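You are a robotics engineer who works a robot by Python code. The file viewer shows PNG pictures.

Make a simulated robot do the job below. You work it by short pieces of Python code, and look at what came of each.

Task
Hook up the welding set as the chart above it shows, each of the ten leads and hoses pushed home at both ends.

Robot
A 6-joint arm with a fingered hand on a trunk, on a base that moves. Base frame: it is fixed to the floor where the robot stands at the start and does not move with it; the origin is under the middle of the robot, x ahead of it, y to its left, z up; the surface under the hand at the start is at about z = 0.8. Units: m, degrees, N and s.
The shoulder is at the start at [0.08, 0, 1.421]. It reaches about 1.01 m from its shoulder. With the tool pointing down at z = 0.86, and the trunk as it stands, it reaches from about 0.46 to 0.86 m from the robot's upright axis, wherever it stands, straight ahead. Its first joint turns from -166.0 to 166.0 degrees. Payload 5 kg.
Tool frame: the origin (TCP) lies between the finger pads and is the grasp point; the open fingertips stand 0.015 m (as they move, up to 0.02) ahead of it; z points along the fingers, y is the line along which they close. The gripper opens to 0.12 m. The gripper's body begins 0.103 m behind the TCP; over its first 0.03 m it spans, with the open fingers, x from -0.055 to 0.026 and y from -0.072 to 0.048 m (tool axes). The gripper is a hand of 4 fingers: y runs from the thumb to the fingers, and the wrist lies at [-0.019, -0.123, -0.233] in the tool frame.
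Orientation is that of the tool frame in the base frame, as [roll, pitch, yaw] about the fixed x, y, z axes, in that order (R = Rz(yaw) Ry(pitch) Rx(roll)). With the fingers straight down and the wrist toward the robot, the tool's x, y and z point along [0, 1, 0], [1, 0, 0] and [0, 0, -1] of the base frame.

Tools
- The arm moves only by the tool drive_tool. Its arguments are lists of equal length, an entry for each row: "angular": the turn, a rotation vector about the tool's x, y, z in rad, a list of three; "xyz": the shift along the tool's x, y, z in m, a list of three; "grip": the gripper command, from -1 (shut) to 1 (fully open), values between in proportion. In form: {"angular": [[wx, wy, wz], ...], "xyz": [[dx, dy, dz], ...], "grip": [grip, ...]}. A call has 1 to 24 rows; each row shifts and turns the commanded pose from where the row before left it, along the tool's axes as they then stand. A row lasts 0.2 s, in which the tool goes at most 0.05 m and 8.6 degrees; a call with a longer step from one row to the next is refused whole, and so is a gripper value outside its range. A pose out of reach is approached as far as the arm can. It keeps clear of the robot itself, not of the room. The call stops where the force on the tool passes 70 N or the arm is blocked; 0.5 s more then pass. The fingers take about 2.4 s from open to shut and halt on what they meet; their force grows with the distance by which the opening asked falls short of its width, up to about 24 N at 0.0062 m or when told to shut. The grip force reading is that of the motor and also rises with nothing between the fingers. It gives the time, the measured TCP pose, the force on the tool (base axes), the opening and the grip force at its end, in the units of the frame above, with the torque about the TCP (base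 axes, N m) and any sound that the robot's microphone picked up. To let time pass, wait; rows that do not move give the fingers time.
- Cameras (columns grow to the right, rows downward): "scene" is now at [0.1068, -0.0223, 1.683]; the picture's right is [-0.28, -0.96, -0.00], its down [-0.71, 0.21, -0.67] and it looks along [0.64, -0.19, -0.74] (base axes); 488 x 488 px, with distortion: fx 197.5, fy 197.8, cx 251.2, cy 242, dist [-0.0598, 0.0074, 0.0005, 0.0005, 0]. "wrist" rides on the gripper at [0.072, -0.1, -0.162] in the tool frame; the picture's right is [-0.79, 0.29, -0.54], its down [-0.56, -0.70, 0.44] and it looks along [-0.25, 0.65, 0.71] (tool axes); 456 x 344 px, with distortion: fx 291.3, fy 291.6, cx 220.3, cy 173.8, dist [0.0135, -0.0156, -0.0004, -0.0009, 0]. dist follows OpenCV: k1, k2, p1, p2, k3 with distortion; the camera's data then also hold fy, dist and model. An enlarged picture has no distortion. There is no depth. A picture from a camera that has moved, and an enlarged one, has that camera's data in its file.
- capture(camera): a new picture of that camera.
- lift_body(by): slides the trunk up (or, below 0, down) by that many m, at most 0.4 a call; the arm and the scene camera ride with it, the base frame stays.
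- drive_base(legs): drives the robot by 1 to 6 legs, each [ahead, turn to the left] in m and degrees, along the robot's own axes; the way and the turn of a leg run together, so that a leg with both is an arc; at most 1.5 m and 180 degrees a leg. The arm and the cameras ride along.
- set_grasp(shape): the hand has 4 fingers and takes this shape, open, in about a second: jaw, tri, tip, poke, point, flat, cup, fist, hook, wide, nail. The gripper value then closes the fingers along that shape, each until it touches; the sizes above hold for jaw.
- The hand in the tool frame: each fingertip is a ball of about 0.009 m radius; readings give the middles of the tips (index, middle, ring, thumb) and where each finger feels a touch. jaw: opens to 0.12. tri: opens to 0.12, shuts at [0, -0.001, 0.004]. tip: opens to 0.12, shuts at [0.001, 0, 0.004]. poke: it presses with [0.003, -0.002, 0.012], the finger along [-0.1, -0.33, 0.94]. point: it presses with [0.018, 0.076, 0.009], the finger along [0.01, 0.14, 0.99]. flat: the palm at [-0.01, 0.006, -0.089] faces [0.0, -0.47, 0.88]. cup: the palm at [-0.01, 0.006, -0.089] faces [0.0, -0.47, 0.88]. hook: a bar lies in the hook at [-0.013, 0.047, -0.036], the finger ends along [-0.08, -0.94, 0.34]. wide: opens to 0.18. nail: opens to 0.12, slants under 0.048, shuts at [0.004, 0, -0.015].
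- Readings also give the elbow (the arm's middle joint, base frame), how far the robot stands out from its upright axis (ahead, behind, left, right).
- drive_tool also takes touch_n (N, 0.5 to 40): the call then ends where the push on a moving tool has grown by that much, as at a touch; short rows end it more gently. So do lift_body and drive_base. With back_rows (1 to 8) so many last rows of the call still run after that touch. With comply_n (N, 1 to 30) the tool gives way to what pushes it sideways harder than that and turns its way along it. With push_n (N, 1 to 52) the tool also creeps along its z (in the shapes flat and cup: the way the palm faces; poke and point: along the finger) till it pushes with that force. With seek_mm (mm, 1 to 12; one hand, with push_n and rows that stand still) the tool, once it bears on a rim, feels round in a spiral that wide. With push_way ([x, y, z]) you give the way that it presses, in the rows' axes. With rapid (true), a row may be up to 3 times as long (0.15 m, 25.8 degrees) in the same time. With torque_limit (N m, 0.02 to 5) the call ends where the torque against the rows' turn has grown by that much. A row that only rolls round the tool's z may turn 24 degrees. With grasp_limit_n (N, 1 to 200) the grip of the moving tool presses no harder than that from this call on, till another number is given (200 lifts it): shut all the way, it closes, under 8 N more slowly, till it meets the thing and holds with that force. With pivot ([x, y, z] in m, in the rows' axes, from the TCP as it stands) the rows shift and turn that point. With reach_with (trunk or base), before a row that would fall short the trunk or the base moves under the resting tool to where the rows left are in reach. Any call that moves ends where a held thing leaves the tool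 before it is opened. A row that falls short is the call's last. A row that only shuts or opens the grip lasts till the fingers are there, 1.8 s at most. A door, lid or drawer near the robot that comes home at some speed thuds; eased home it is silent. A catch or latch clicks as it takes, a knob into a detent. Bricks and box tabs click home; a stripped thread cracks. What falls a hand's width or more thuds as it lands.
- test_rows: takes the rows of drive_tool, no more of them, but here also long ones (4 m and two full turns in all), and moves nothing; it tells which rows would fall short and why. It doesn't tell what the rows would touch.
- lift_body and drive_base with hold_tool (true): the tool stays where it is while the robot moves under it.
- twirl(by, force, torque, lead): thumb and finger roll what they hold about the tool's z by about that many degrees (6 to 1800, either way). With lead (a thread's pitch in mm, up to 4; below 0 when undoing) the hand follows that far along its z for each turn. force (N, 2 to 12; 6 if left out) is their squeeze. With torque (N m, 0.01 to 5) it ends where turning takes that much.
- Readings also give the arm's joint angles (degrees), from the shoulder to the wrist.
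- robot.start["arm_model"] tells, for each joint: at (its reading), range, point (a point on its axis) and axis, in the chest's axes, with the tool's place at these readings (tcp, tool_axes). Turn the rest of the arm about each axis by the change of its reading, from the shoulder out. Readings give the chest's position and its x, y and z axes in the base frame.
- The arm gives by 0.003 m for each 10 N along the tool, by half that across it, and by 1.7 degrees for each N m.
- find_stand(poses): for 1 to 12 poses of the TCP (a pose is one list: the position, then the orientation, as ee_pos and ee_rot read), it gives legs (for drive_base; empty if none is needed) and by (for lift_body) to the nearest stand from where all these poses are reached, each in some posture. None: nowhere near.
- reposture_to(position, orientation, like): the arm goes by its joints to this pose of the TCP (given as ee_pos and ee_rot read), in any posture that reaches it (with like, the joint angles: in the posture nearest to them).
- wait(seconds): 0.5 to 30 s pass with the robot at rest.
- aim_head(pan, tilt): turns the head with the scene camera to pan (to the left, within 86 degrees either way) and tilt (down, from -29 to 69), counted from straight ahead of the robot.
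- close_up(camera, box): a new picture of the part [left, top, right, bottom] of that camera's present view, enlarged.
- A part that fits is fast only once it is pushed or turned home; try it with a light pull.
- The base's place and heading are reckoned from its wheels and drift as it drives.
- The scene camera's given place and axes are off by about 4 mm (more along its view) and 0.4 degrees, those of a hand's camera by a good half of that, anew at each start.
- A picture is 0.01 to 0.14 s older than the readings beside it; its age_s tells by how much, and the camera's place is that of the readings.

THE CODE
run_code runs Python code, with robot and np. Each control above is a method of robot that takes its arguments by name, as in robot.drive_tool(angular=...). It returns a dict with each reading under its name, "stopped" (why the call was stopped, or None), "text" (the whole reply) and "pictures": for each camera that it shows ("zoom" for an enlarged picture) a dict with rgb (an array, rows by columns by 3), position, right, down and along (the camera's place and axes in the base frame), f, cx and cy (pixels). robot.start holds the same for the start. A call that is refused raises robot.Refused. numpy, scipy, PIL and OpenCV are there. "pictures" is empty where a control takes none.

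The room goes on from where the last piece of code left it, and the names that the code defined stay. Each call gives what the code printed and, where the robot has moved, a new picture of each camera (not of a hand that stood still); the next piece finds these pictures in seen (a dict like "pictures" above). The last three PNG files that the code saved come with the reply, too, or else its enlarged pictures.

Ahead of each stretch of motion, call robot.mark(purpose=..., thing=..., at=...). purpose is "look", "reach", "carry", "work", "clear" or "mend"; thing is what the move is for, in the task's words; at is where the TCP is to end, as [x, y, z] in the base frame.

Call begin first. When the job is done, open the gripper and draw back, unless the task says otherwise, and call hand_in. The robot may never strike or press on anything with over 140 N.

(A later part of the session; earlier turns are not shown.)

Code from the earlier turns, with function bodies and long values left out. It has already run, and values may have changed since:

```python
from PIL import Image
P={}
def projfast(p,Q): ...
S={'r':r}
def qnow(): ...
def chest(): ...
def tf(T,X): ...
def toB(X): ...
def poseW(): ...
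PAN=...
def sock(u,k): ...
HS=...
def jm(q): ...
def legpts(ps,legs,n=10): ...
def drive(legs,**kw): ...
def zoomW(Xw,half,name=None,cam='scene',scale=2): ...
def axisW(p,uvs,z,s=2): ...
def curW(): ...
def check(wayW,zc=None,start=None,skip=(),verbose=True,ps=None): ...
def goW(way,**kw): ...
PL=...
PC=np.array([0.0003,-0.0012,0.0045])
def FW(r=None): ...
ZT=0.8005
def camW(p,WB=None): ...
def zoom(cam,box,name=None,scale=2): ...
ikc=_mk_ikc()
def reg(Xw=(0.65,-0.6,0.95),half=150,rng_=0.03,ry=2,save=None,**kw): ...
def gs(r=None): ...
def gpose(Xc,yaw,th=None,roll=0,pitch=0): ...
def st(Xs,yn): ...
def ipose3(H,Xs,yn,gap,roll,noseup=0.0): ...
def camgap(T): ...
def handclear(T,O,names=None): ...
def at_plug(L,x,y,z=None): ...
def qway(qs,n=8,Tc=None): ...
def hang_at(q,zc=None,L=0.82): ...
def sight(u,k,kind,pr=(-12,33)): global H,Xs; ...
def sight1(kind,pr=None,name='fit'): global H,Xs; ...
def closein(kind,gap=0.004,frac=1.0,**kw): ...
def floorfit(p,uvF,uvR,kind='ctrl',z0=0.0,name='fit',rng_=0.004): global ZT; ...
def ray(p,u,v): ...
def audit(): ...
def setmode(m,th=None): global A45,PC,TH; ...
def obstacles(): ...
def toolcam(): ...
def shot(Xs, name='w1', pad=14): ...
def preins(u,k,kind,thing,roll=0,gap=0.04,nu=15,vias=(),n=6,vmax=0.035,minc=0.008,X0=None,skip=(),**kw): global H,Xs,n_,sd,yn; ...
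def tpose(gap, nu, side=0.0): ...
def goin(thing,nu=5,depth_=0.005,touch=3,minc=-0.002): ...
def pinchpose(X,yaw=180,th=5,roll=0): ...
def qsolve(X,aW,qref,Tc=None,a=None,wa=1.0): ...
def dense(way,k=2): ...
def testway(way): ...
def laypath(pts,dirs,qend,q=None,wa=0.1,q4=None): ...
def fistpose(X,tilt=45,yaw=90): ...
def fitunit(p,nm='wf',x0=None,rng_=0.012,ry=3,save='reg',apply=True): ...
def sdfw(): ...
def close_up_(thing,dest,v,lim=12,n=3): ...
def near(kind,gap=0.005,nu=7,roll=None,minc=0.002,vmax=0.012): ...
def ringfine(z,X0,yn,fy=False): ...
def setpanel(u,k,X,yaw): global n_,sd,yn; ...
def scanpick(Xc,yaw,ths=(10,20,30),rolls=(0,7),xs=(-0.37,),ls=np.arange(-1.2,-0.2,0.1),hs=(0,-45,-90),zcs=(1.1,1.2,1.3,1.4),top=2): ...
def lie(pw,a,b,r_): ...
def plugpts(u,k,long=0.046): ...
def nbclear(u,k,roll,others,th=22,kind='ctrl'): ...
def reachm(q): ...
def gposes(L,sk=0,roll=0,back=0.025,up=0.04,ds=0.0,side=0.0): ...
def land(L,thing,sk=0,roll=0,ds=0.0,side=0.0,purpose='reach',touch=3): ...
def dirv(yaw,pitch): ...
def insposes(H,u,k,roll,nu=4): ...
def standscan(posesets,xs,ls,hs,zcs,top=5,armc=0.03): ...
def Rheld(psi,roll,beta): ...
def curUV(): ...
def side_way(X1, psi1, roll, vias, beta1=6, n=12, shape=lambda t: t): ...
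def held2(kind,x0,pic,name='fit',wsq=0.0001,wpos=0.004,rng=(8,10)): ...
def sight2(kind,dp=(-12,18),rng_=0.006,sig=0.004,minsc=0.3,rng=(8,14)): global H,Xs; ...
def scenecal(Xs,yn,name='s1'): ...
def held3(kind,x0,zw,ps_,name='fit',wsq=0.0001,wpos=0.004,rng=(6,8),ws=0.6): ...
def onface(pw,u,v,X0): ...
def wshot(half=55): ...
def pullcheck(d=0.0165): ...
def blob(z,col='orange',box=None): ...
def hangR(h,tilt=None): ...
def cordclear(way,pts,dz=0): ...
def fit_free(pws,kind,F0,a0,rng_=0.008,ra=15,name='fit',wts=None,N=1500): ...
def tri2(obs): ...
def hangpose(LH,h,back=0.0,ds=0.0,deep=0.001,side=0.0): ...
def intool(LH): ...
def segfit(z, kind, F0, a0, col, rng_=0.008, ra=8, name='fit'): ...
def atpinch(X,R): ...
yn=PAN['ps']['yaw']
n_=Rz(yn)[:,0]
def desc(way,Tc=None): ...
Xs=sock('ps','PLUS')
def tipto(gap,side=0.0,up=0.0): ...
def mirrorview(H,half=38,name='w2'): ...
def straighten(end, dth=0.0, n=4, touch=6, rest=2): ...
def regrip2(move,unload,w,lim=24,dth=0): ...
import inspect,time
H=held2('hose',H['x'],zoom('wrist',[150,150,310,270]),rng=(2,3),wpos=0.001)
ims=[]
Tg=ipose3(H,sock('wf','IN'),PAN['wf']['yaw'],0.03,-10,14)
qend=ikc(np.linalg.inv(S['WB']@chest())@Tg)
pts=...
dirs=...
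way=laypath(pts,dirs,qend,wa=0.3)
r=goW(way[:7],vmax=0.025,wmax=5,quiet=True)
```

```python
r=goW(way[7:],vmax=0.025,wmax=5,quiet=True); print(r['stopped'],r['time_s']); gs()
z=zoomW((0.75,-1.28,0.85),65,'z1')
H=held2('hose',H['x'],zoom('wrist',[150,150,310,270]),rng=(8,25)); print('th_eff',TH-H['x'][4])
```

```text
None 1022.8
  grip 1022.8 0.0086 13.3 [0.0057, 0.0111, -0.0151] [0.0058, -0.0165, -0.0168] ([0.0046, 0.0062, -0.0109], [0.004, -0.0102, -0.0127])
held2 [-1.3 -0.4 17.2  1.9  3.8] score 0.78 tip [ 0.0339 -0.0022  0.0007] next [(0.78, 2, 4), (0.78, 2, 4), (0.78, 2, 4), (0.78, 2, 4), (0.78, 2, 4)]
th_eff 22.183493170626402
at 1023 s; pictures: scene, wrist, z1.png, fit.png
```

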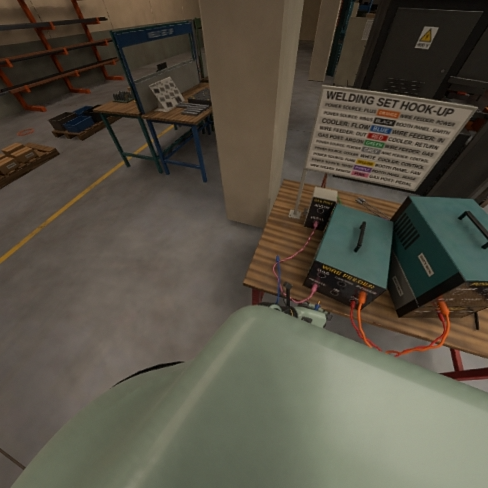

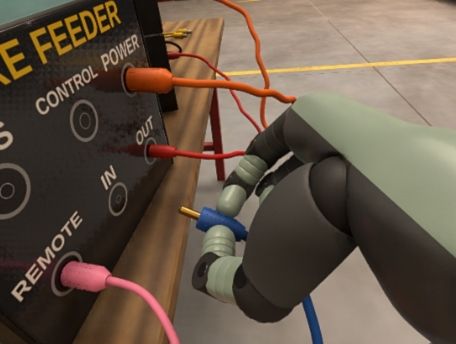

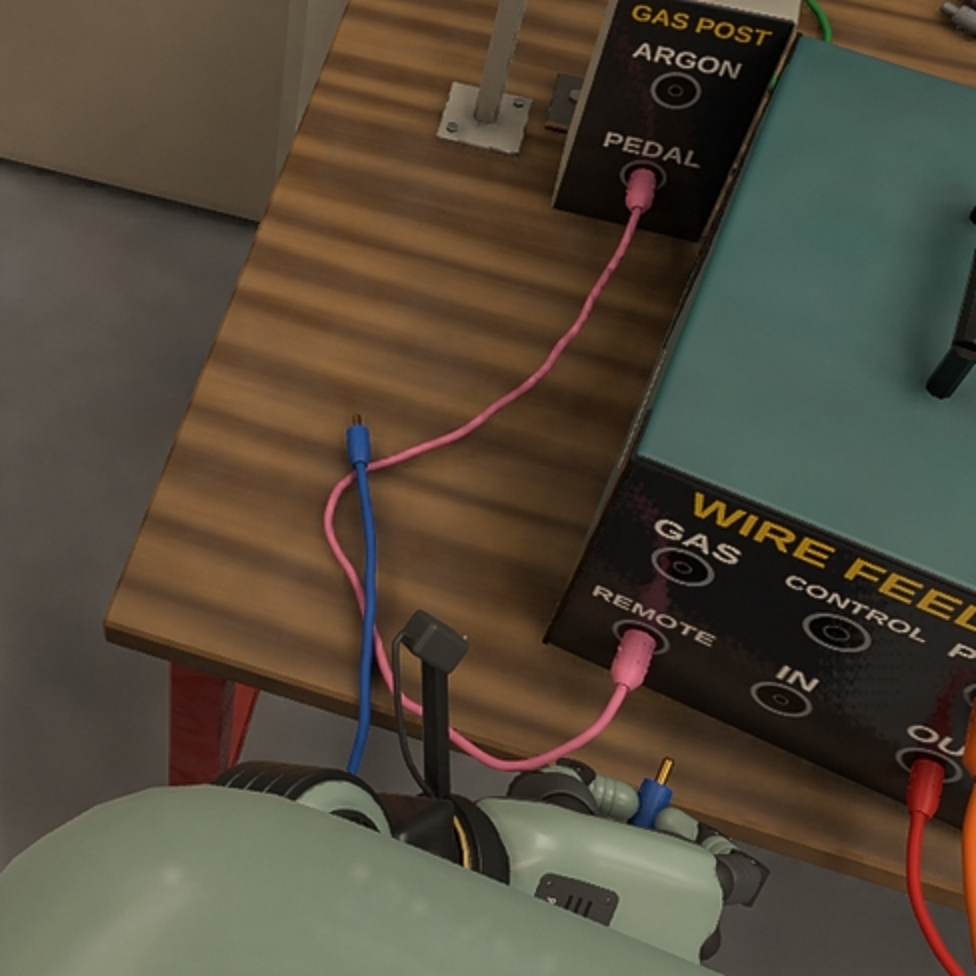

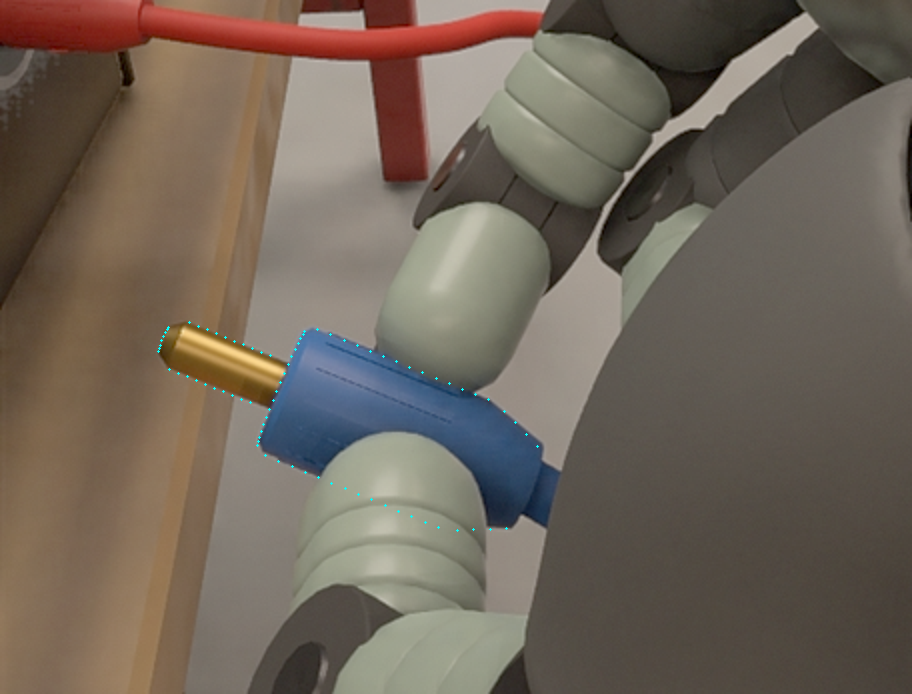

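```python
r=preins('wf','IN','hose','blue hose',roll=-10,gap=0.014,nu=10,vias=[(0.945,-1.115,0.865)],n=5,vmax=0.025,minc=0.004)
z=zoomW((0.75,-1.28,0.85),65,'z1')
```

```text
joint margin 21 [ 89. -14. 114. -51. -73. 116.] clear 0.018 ('plug wf OUT', 'idx') max step 4 end q [100.  -2.  97. -47. -63. 101.]
tip clear 0.014 wf 12 / 13
camgap 0.073
None 1024.6
  grip 1024.6 0.0084 13.4 [0.0057, 0.0111, -0.0151] [0.0049, -0.0174, -0.016] ([0.0049, 0.0054, -0.0087], [0.0035, -0.0109, -0.011])
ring [ 0.849  -1.0828  0.8583] shift (out,side,up) mm [ 2.9 -0.   0.2] score 0.99
ringfine [ 0.849  -1.0829  0.8585] shift (out,side,up) [ 0.1 -0.2  0.2] yaw -10.1 n 108 rms 0.11
held2 [ 0.1 -0.8 16.4  3.6  4.3] score 0.77 tip [ 0.033  -0.0006  0.0025] next [(0.77, 4, 4), (0.77, 4, 4), (0.75, 0, 10), (0.75, 0, 10), (0.75, 0, 10)]
  th_eff 22
tip gap/side/up mm [ 9.8  2.8 -1.2] axis side/up deg [-0.  10.5]
  off model [ 2.9 -0.2  0.4]
at 1027 s; pictures: scene, wrist, fit.png, z1.png
```

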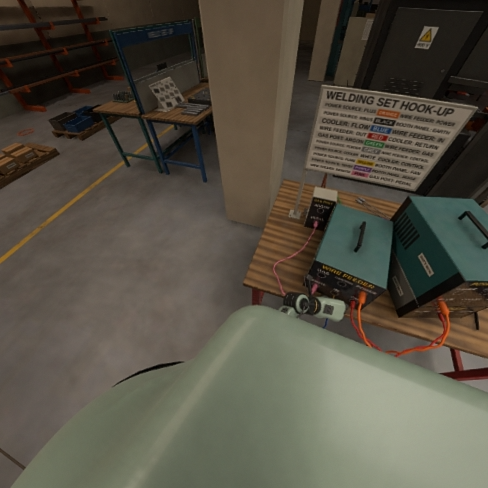

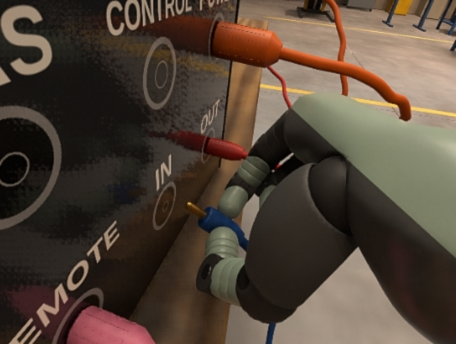

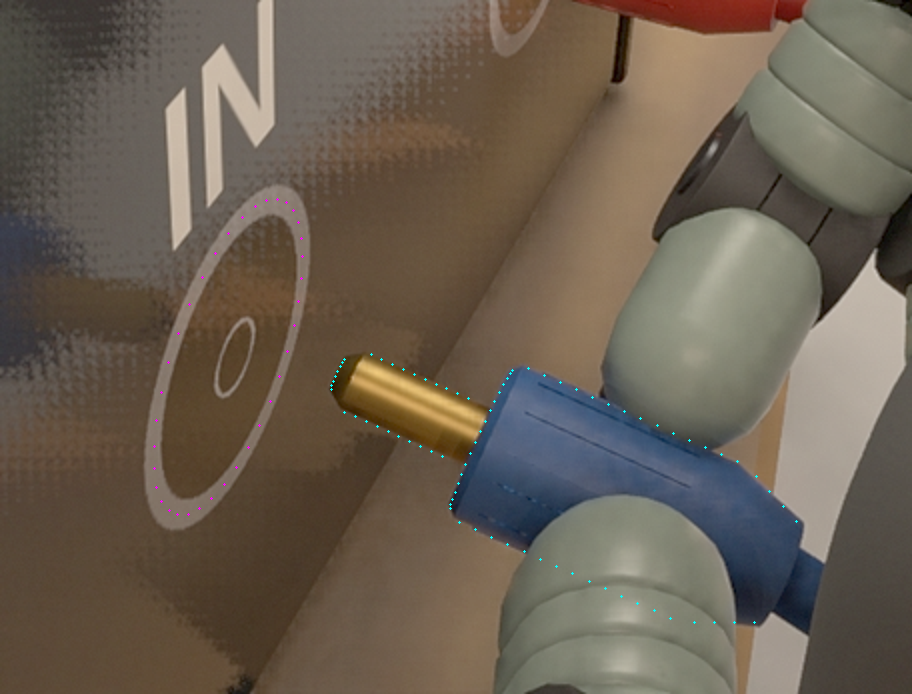

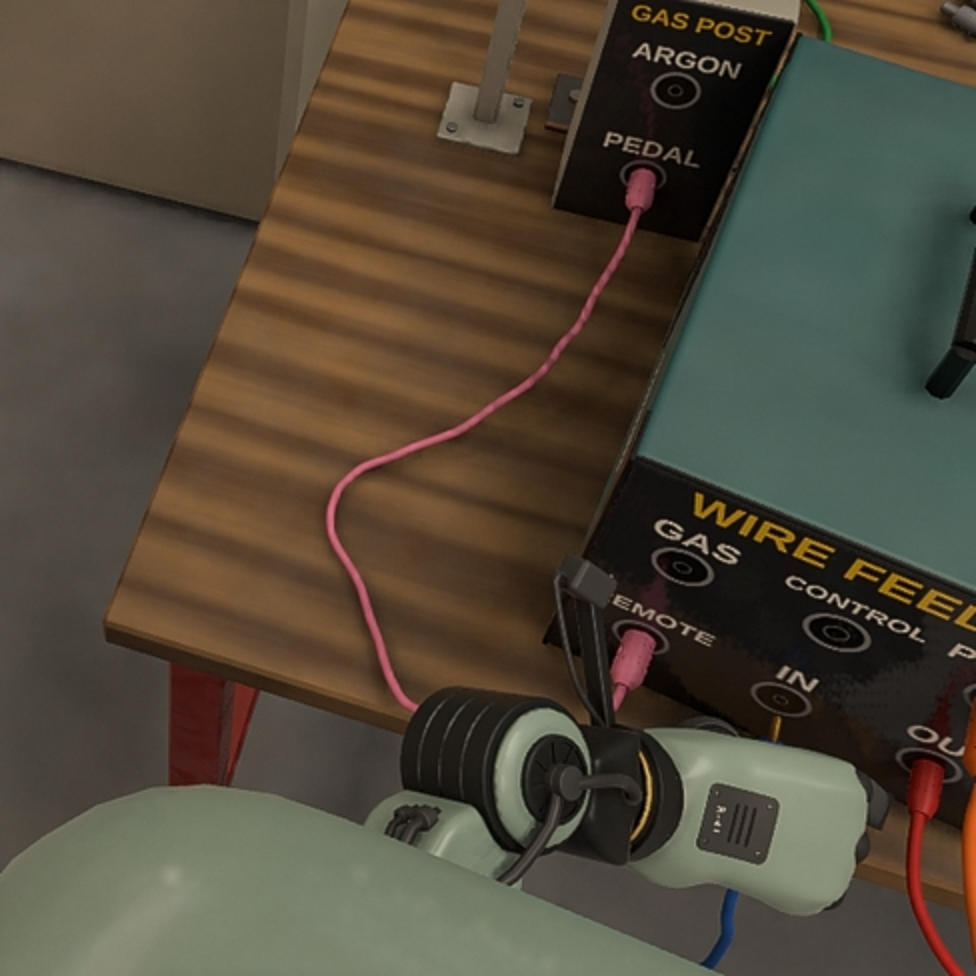

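```python
t=near('hose',0.004,9)
z=zoomW(Xs+n_*0.01,14,'z1')
pw=camW(z); print('tip px',projfast(pw,tf(curW(),H['tip']))*2,'hole px',projfast(pw,Xs)*2)
```

```text
joint margin 38 [100.  -1.  97. -45. -64.  98.] clear 0.019 ('plug wf OUT', 'idx') max step 0 end q [100.  -1.  97. -45. -64.  98.]
camgap 0.062
None 1030.6
  grip 1030.6 0.0064 13.3 [0.0043, 0.0112, -0.0137] [0.0032, -0.0168, -0.0173] ([0.0017, 0.0052, -0.0075], [0.0004, -0.0096, -0.0087])
ring [ 0.8494 -1.0818  0.8601] shift (out,side,up) mm [0.2 1.2 1.6] score 0.98
ringfine [ 0.8493 -1.0815  0.8596] shift (out,side,up) [-0.2  0.4 -0.5] yaw -10.0 n 114 rms 0.10
held2 [ 0.2 -0.1 18.2  0.4 29.2] score 0.71 tip [ 0.0342 -0.0018 -0.0098] next [(0.71, 0, 29), (0.71, 0, 29), (0.71, 0, 29), (0.71, 0, 29), (0.71, 0, 29)]
  th_eff -3
tip gap/side/up mm [10.4 -2.1  9.8] axis side/up deg [-8.2 32.9]
tip px [[505.1583 453.5264]] hole px [[513.0952 429.7817]]
at 1033 s; pictures: scene, wrist, fit.png, z1.png
```

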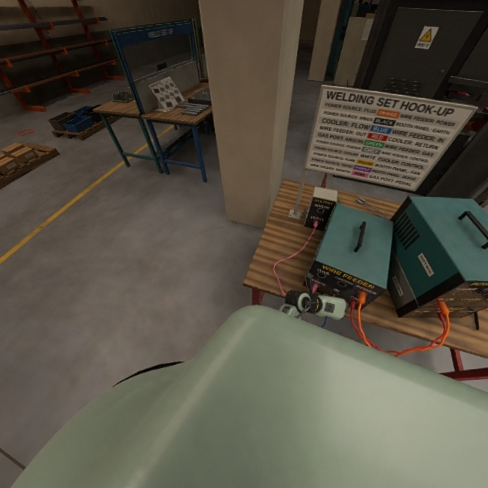

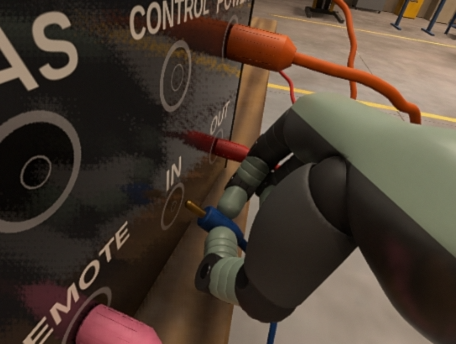

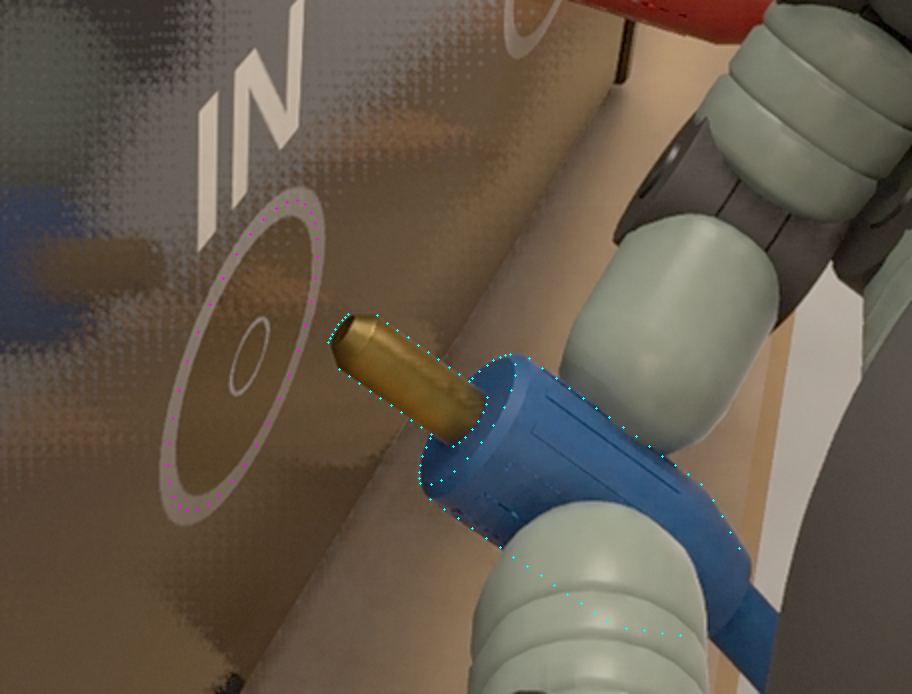

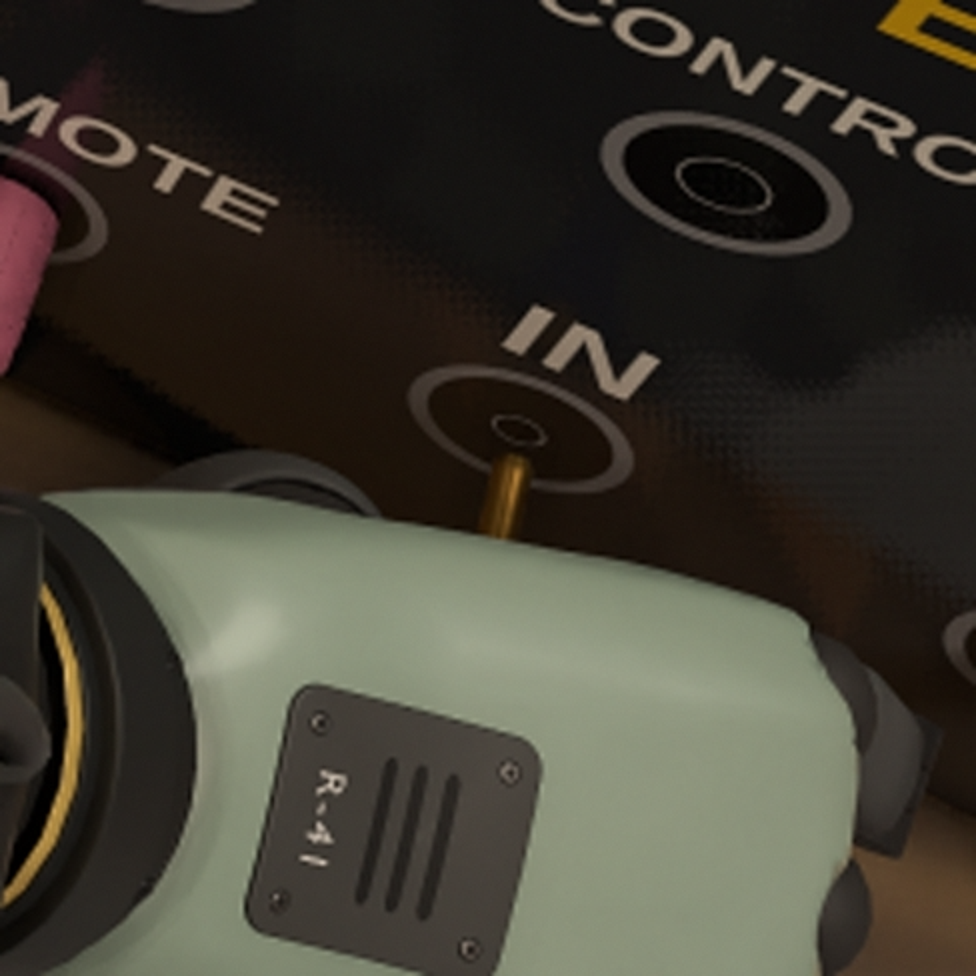

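```python
T=ipose3(H,Xs,yn,0.005,-10,18); print(check([T]),camgap(T),handclear(T,obstacles()))
robot.mark(purpose='mend',thing='blue hose',at=toB(T[:3,3]).tolist())
r=goW([T],vmax=0.008,wmax=4,quiet=True,nmin=3,grasp_limit_n=19); print(r['stopped'],r['time_s']); gs(); t=sight2('hose',rng_=0.003,sig=0.003,rng=(8,16))
```

```text
joint margin 33 [ 98.   8.  91. -46. -82.  90.] clear -0.008 ('wf', 'cam') max step 5 end q [ 98.   8.  91. -46. -82.  90.]
(np.float64(33.213084439687165), np.float64(-0.008416467006080824), np.float64(4.898291512821402)) (np.float64(0.007367417433773145), np.float64(1.0016193716929305)) {'wf': -0.009, 'plug wf OUT': 0.018, 'plug wf REMOTE': 0.022}
None 1035.7
  grip 1035.7 0.0054 18.9 [0.0092, 0.0109, -0.0146] [0.0024, -0.017, -0.0161] ([0.0046, 0.0056, -0.0082], [0.0006, -0.0099, -0.0088])
ring [ 0.8481 -1.0838  0.8591] shift (out,side,up) mm [-0.8 -2.5 -0.5] score 0.24
held2 [ 0.2 -1.1 17.6 -8.2 36.6] score 0.79 tip [ 0.0345 -0.0066 -0.0133] next [(0.79, -8, 37), (0.79, -8, 37), (0.79, -8, 37), (0.79, -8, 37), (0.79, -8, 37)]
  th_eff -11
tip gap/side/up mm [ 5.3 -7.1  2.2] axis side/up deg [-13.   23.8]
at 1036 s; pictures: scene, wrist, fit.png
```

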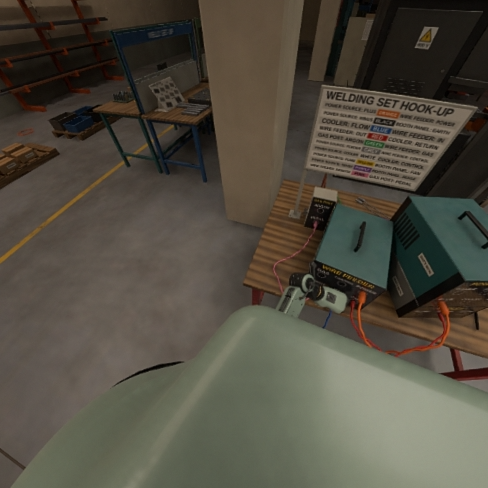

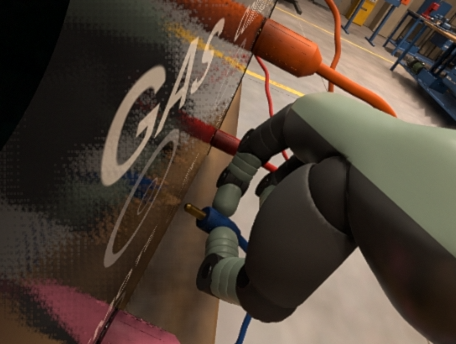

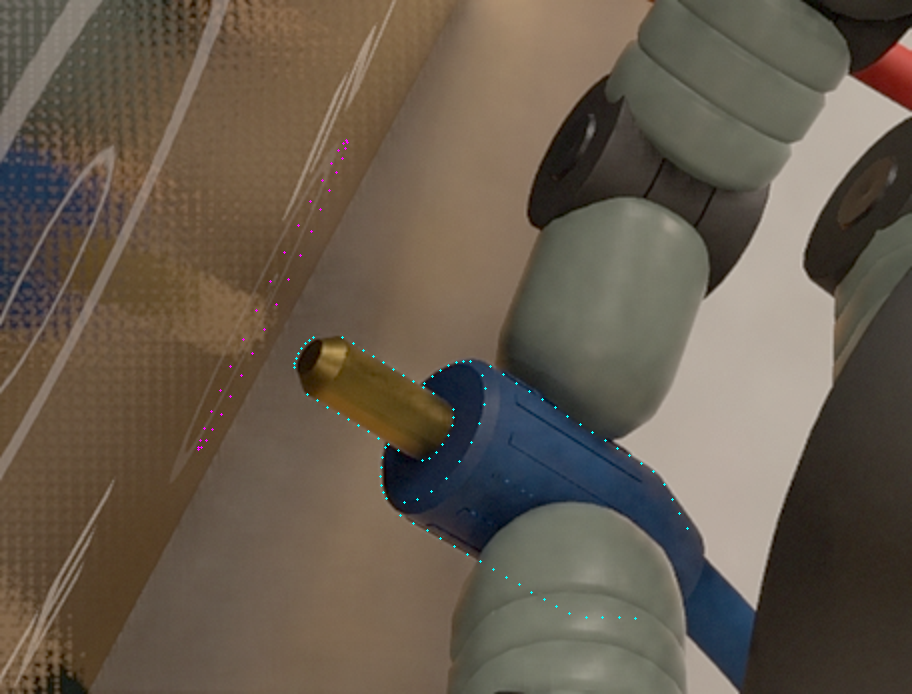

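```python
FW(); st(Xs,yn); print(obstacles()['wf'], tf(curW(),HS[12,:3]))
z=zoomW(Xs+n_*0.01+[0,-0.05,0.08],30,'z1')
```

```text
F W [ 0.4  0.3 -0.3] T W [ 0.031  0.102 -0.03 ] tips [0.0092, 0.0109, -0.0146] [0.0024, -0.017, -0.0161]
  F(out,side,up) [ 0.4  0.3 -0.3] M [ 0.019  0.109 -0.02 ] pinch [ 34.7  -0.1 -10. ] camgap 0.010 heard None
{'c': array([ 0.6598, -1.0504,  0.914 ]), 'h': array([0.189 , 0.135 , 0.1135]), 'yaw': -9.7} [ 0.8368 -1.2119  1.0017]
at 1038 s; pictures: z1.png
```

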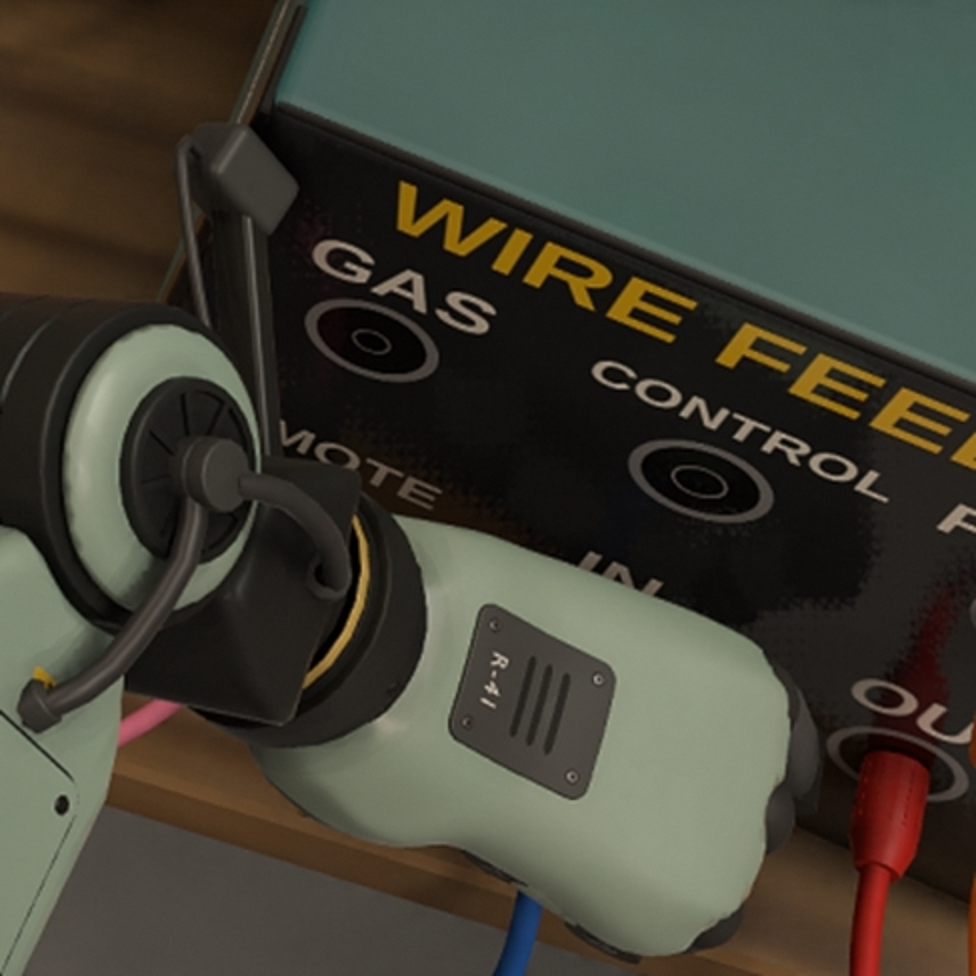

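```python
print(tf(curW(),PC),qnow().round(0))
H['a_true']=H['a'].copy(); H['a']=np.array([np.cos(np.radians(3)),0,np.sin(np.radians(3))])
qe=np.array([22,54,124,-12,-70,106.])
pts=[(0.905,-1.092,0.853),(0.94,-1.11,0.875),(0.965,-1.17,0.93),(0.96,-1.29,1.02),(0.95,-1.43,1.13),(0.95,-1.57,1.26),(0.97,-1.70,1.40),(1.02,-1.81,1.54),(1.08,-1.88,1.67)]
dirs=[dirv(168,20),dirv(170,30),dirv(174,42),dirv(185,54),dirv(200,66),dirv(215,76),dirv(225,83),dirv(235,88),dirv(240,90)]
way=laypath(pts,dirs,qe,wa=0.2); check(way[1:],start=way[0]); print([round(camgap(T)[0],3) for T in way[:3]]); print(testway(dense(way,2)))
```

```text
[ 0.8842 -1.0876  0.8571] [ 98.   7.  91. -46. -81.  90.]
[100.   2.  98. -40. -78.  96.] [101.  -8. 109. -37. -70.  99.] [ 97. -19. 124. -34. -62. 103.] [ 64. -21. 130. -62. -78. 127.] [ 38.  -8. 130. -80. -93. 129.] [ 25.   9. 130. -87. -92. 120.] [ 16.  28. 130. -79. -87. 107.] [ 11.  47. 128. -62. -87.  95.] [  9.  66. 122. -42. -93.  87.] 
joint margin 4 [ 20.  19. 131. -84. -90. 112.] clear 0.026 ('plug wf REMOTE', 'thIP') max step 5 end q [  9.  66. 122. -42. -93.  87.]
[np.float64(0.044), np.float64(0.115), np.float64(0.195)]
every row is in reach
True
at 1041 s; pictures: scene, wrist
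```

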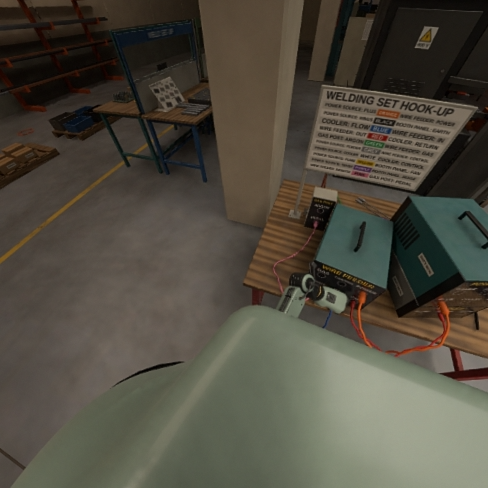

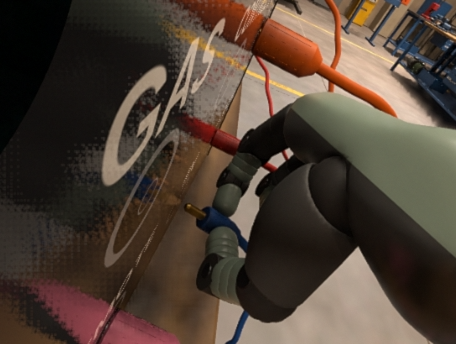

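```python
robot.mark(purpose='mend',thing='blue hose',at=toB(way[-1][:3,3]).tolist())
r=goW(way,vmax=0.03,wmax=6,quiet=True,grasp_limit_n=14); print(r['stopped'],r['time_s']); gs()
H=held2('hose',H['x'],zoom('wrist',[150,150,310,270]),rng=(10,25)); print('th_eff',TH-H['x'][4])
```

```text
None 1051.4
  grip 1051.4 0.0063 13.7 [0.0053, 0.0109, -0.0141] [-0.0023, -0.017, -0.0173] ([0.0012, 0.0054, -0.0077], [0.0022, -0.0104, -0.0095])
held2 [ 0.1 -0.5 14.9 -8.9 27.6] score 0.79 tip [ 0.0313 -0.007  -0.0089] next [(0.79, -9, 28), (0.79, -9, 28), (0.79, -9, 28), (0.79, -9, 28), (0.79, -9, 28)]
th_eff -1.5743780078390088
at 1052 s; pictures: scene, wrist, fit.png
```

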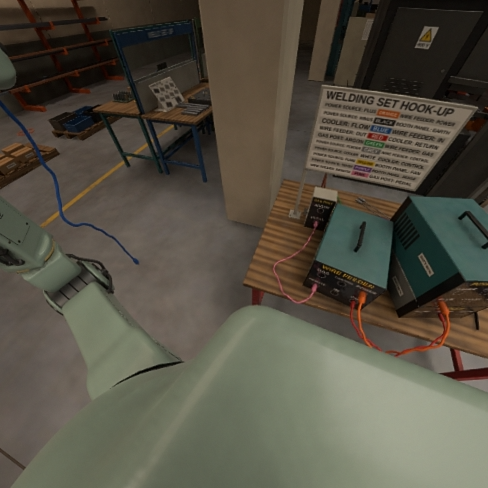

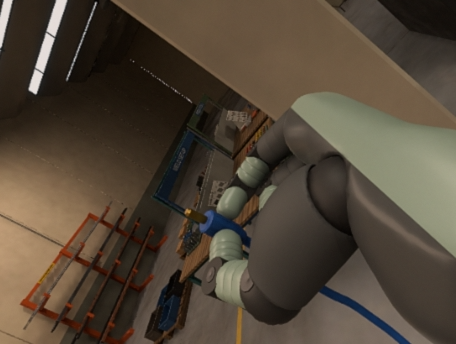

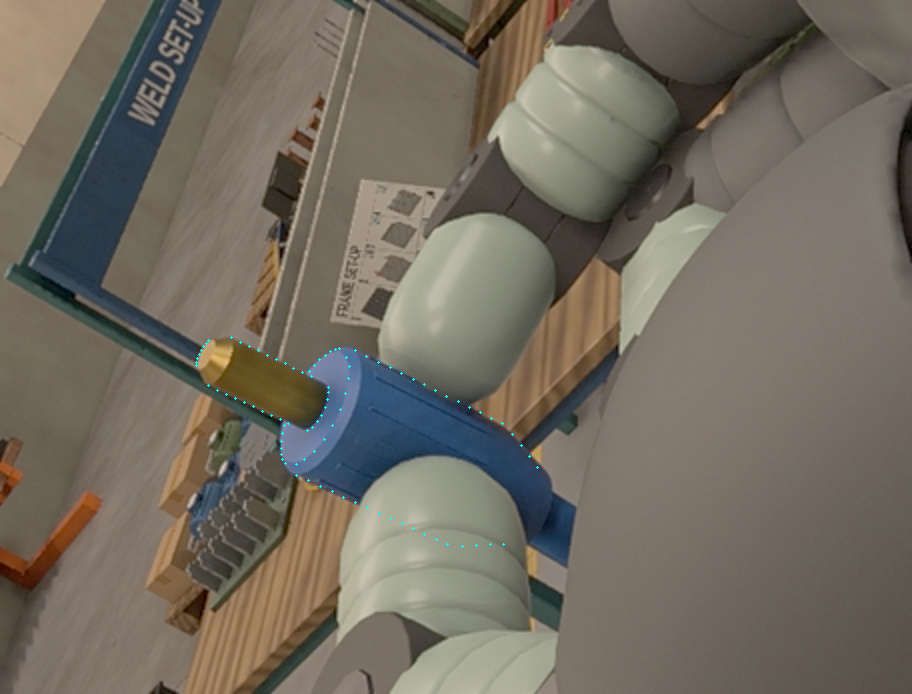

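```python
def Hnom(kind,th=25,s=0.0175):
    a=np.array([np.cos(np.radians(th)),0,np.sin(np.radians(th))]); F=PC+a*s
    return dict(F=F,a=a,tip=F+a*PL[kind]['pin'],kind=kind,x=np.array([0,0,s*1000,0,TH-th]))
Hn=Hnom('hose')
oth=[('ps','PLUS'),('ps','RETURN')]
for roll in (-45,-30,0,30,40,45,50,55,60): print(roll,nbclear('ps','FLOW',roll,oth,th=25,kind='hose'))
ps_=insposes(Hn,'ps','FLOW',45)
standscan(ps_,xs=(1.36,1.42,1.48),ls=np.arange(-0.7,0.05,0.1),hs=(-90,-80),zcs=(1.423,),top=14)
```

```text
-45 {'PLUS': [35, -1], 'fix': [28]}
-30 {'PLUS': [24, -13]}
0 {'PLUS': [8, -25], 'RETURN': [29, 38]}
30 {'PLUS': [3, -24], 'RETURN': [16, 23], 'fix': [28]}
40 {'PLUS': [13, -9], 'RETURN': [13, 22], 'fix': [22]}
45 {'PLUS': [18, -2], 'RETURN': [8, 17], 'fix': [19]}
50 {'PLUS': [25, 5], 'RETURN': [3, 12], 'fix': [16]}
55 {'PLUS': [33, 12], 'RETURN': [-1, 7], 'fix': [13]}
60 {'PLUS': [41, 19], 'RETURN': [-2, 1], 'fix': [11]}
m 43 [  1.48  -0.3  -90.     1.42] armclear 0.04 [[62, 28, 67, -1, -72, 121]]
m 40 [  1.48  -0.3  -80.     1.42] armclear 0.04 [[73, 30, 63, 0, -70, 120]]
m 40 [  1.48  -0.4  -80.     1.42] armclear 0.04 [[82, 23, 74, 4, -74, 110]]
m 38 [  1.42  -0.3  -80.     1.42] armclear 0.04 [[70, 21, 77, -2, -75, 123]]
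m 38 [  1.48  -0.4  -90.     1.42] armclear 0.04 [[72, 21, 77, 3, -76, 111]]
m 37 [  1.42  -0.3  -90.     1.42] armclear 0.04 [[59, 19, 80, -2, -76, 124]]
m 36 [  1.48  -0.5  -80.     1.42] armclear 0.04 [[93, 20, 79, 8, -77, 100]]
m 35 [  1.48  -0.5  -90.     1.42] armclear 0.04 [[83, 18, 82, 8, -78, 100]]
m 34 [  1.42  -0.4  -80.     1.42] armclear 0.04 [[80, 15, 87, 3, -79, 113]]
m 34 [  1.48  -0.6  -80.     1.42] armclear 0.04 [[104, 20, 80, 12, -79, 89]]
m 34 [  1.36  -0.3  -80.     1.42] armclear 0.04 [[66, 14, 88, -3, -79, 127]]
m 33 [  1.42  -0.4  -90.     1.42] armclear 0.04 [[70, 13, 89, 2, -79, 113]]
m 33 [  1.48  -0.7  -80.     1.42] armclear 0.04 [[115, 22, 76, 15, -81, 78]]
m 33 [  1.36  -0.3  -90.     1.42] armclear 0.04 [[55, 12, 91, -3, -80, 127]]
at 1052 s; pictures: none, as the robot has not moved
```

```python
Lg=[[-0.97,12]]; print(legpts(poseW(),Lg,4).round(2))
Lg=[[-0.4,0],[-0.58,14]]; print(legpts(poseW(),Lg,2).round(2))
drive(Lg); gs()
reg((0.65,-0.55,0.95),half=110,rng_=0.05,ry=3,save=None)
z=zoomW((0.65,-0.27,0.8),62,'z1')
```

```text
[[  1.38  -1.02 -92.33]
 [  1.39  -0.78 -89.33]
 [  1.38  -0.54 -86.33]
 [  1.35  -0.3  -83.33]]
[[  1.38  -1.07 -95.33]
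 [  1.4   -0.87 -95.33]
 [  1.41  -0.58 -88.33]
 [  1.39  -0.29 -81.33]]
stopped: None | time_s: 1059.2 | ee_pos: [1.3035, -0.6116, 1.6674] | force: [0.7, 0.3, -0.6] | robot x, y, heading: [1.7877, -0.0968, -111.4]
  W [  1.3781  -0.2676 -79.7313]
  grip 1059.2 0.0063 14.1 [0.0053, 0.0109, -0.0141] [-0.0023, -0.017, -0.0173] ([0.0004, 0.0048, -0.008], [0.0025, -0.011, -0.0103])
register [-0.0106  0.0163  0.854 ] score 0.646
  at [  1.3664  -0.2504 -78.8773]
at 1062 s; pictures: scene, wrist, z1.png
```

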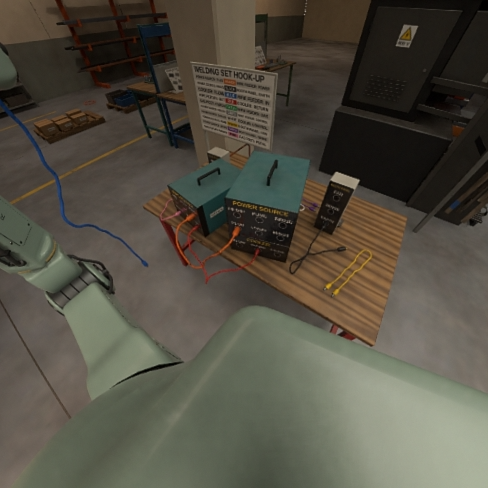

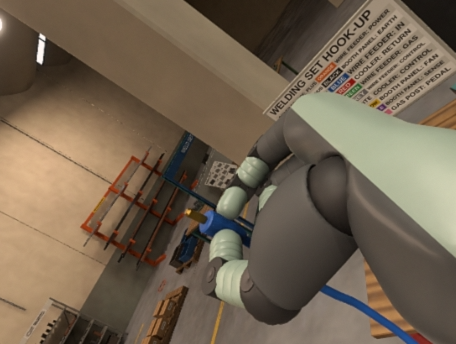

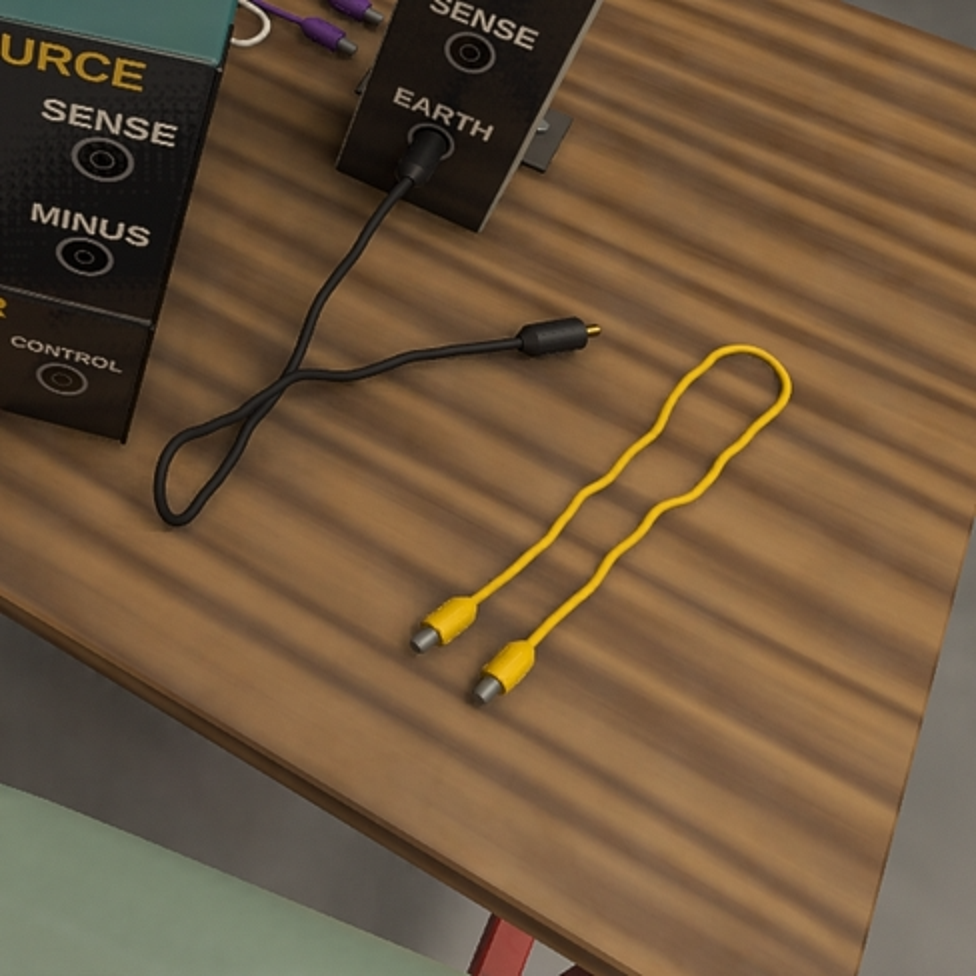

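```python
print([x.round(3).tolist() for x in axisW(P['z1'],[(750,348),(178,522),(425,640),(487,690),(640,535),(862,975),(590,328)],ZT+0.004)])
H['a']=np.array([np.cos(np.radians(2)),-0.05,np.sin(np.radians(2))]); H['a']/=np.linalg.norm(H['a'])
pts=[(1.12,-0.86,1.72),(1.0,-0.76,1.76),(0.90,-0.60,1.78),(0.81,-0.42,1.77),(0.70,-0.25,1.73),(0.58,-0.14,1.67),(0.48,-0.09,1.62)]
dirs=[dirv(220,88),dirv(210,88),dirv(200,88),dirv(190,88),dirv(180,87),dirv(175,85),dirv(170,83)]
way=laypath(pts,dirs,np.array([110,80,50,-25,-55,110.]),wa=0.2); check(way); print(testway(dense(way,2)))
```

```text
[[0.436, -0.145, 0.805], [0.797, -0.422, 0.804], [0.784, -0.255, 0.804], [0.794, -0.211, 0.804], [0.633, -0.165, 0.804], [0.836, 0.017, 0.805], [0.484, -0.246, 0.804]]
[  23.   76.  117.  -43. -102.   85.] [  38.   82.  115.  -44. -104.   82.] [  57.   86.  115.  -45. -107.   79.] [  78.   83.  112.  -44. -103.   82.] [ 97.  78.  99. -39. -91.  93.] [108.  78.  77. -32. -73. 104.] [113.  85.  47. -27. -53. 110.] 
joint margin 8 [  60.   85.  115.  -45. -107.   78.] clear 0.249 ('ps', 'elbow') max step 6 end q [113.  85.  47. -27. -53. 110.]
every row is in reach
True
at 1065 s; pictures: scene, wrist
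```

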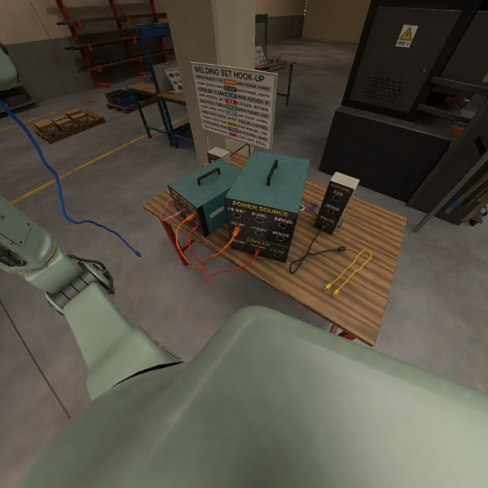

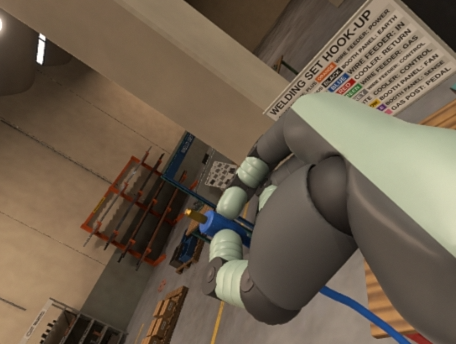

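```python
pts=[(1.13,-0.86,1.72),(1.03,-0.76,1.76),(0.94,-0.59,1.77),(0.84,-0.41,1.76),(0.71,-0.25,1.72),(0.58,-0.14,1.66),(0.49,-0.095,1.60)]
way=laypath(pts,dirs,np.array([110,80,50,-25,-55,110.]),wa=0.2)
Ci=np.linalg.inv(S['WB']@chest()); q1_=ikc(Ci@way[-1])
Gs=gpose((0.855,-0.49,ZT+0.011),-100); qG=ikc(Ci@Gs); print('set-down q',qG.round(0),handclear(Gs,obstacles()))
pts2=[(0.475,-0.085,1.54),(0.48,-0.085,1.48),(0.545,-0.085,1.41),(0.62,-0.085,1.32),(0.69,-0.10,1.23),(0.745,-0.135,1.14),(0.785,-0.21,1.05),(0.815,-0.30,0.965),(0.838,-0.39,0.895),(0.85,-0.46,0.845)]
dirs2=[dirv(170,82),dirv(172,82),dirv(180,82),dirv(195,80),dirv(215,76),dirv(235,68),dirv(248,58),dirv(255,46),dirv(259,35),dirv(260,27)]
way2=laypath(pts2,dirs2,qG,q=q1_,wa=0.3); check(way+way2+[Gs]); desc(way2[3:]); print(testway(way+way2+[Gs]))
```

```text
[  22.   76.  118.  -43. -102.   84.] [  35.   83.  117.  -45. -106.   79.] [  51.   85.  120.  -54. -107.   73.] [  75.   82.  116.  -52. -103.   78.] [ 95.  77. 101. -44. -91.  93.] [107.  77.  77. -35. -73. 105.] [112.  81.  54. -29. -55. 111.] 
set-down q [ 92.   1.  92.  10. -50.  25.] {'table': 0.002, 'ps': 0.03}
[114.  76.  54. -22. -50. 108.] [115.  68.  60. -16. -47. 104.] [117.  53.  81. -11. -52.  98.] [120.  37.  97.  -7. -52.  92.] [122.  22. 107.  -3. -47.  84.] [122.   9. 110.   1. -35.  72.] [117.  -2. 108.   3. -20.  59.] [109.  -8. 103.   4. -13.  46.] [100.  -9. 101.   5. -21.  36.] [ 93.  -4.  98.   4. -40.  32.] 
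joint margin 8 [  44.   84.  120.  -52. -107.   74.] clear 0.004 ('table', 'idx') max step 5 end q [ 92.   1.  92.  10. -50.  25.]
  pinch [ 0.62 -0.08  1.32] nose yaw -165 up 80 U up -10 [120, 37, 97, -6, -52, 92]
  pinch [ 0.69 -0.1   1.23] nose yaw -145 up 76 U up -13 [122, 22, 107, -3, -47, 84]
  pinch [ 0.75 -0.14  1.14] nose yaw -126 up 68 U up -18 [122, 9, 110, 1, -35, 72]
  pinch [ 0.78 -0.21  1.05] nose yaw -113 up 58 U up -23 [117, -2, 108, 3, -20, 59]
  pinch [ 0.81 -0.3   0.97] nose yaw -105 up 46 U up -32 [109, -8, 103, 4, -13, 46]
  pinch [ 0.84 -0.39  0.9 ] nose yaw -101 up 35 U up -46 [100, -9, 101, 5, -21, 36]
  pinch [ 0.85 -0.46  0.84] nose yaw -100 up 27 U up -61 [93, -4, 98, 4, -40, 32]
would fall short: row 12, 13 (row 12: the arm would meet the robot's body; short by 0.019 m and 1.0 degrees; another posture of the arm reaches the last pose; with reach_with the robot looks for a place from which the rows are in reach)
False
at 1067 s; pictures: scene, wrist
```

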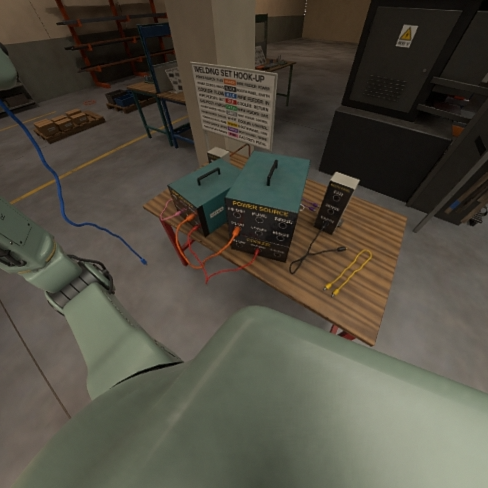

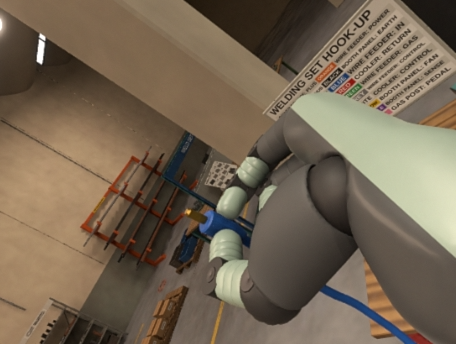

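```python
pts2=[(0.475,-0.09,1.54),(0.48,-0.09,1.48),(0.545,-0.095,1.41),(0.62,-0.10,1.32),(0.69,-0.12,1.23),(0.745,-0.16,1.14),(0.785,-0.23,1.05),(0.815,-0.31,0.965),(0.838,-0.395,0.895),(0.85,-0.46,0.845)]
dirs2=[dirv(170,82),dirv(172,82),dirv(175,82),dirv(182,79),dirv(195,73),dirv(212,63),dirv(230,51),dirv(245,40),dirv(255,31),dirv(260,26)]
way2=laypath(pts2,dirs2,qG,q=q1_,wa=0.3,q4=[-28,-28,-28,-28,-27,-22,-14,-6,2,8]); ck=check(way+way2+[Gs])
if testway(way+way2+[Gs]) and ck[1]>0.002:
    robot.mark(purpose='mend',thing='blue hose',at=toB(Gs[:3,3]).tolist())
    r=goW(way+way2[:6],vmax=0.026,wmax=5,quiet=True); print(r['stopped'],r['time_s']); gs()
    z=zoomW((0.65,-0.27,0.8),62,'z1')
```

```text
[113.  76.  54. -24. -51. 109.] [114.  68.  60. -23. -48. 108.] [114.  53.  81. -23. -54. 106.] [114.  38.  97. -23. -57. 104.] [114.  23. 108. -23. -56.  98.] [114.  10. 114. -21. -51.  88.] [111.  -0. 114. -15. -41.  71.] [106.  -7. 109.  -7. -32.  53.] [ 99.  -7. 104.   0. -34.  39.] [ 93.  -3.  98.   5. -43.  31.] 
joint margin 8 [  44.   84.  120.  -52. -107.   74.] clear 0.004 ('table', 'idx') max step 5 end q [ 92.   1.  92.  10. -50.  25.]
every row is in reach
None 1086.3
  grip 1086.3 0.0063 14.0 [0.0047, 0.0099, -0.015] [-0.0023, -0.017, -0.0173] ([0.0013, 0.0043, -0.0079], [-0.0002, -0.0103, -0.0093])
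at 1086 s; pictures: scene, wrist, z1.png
```

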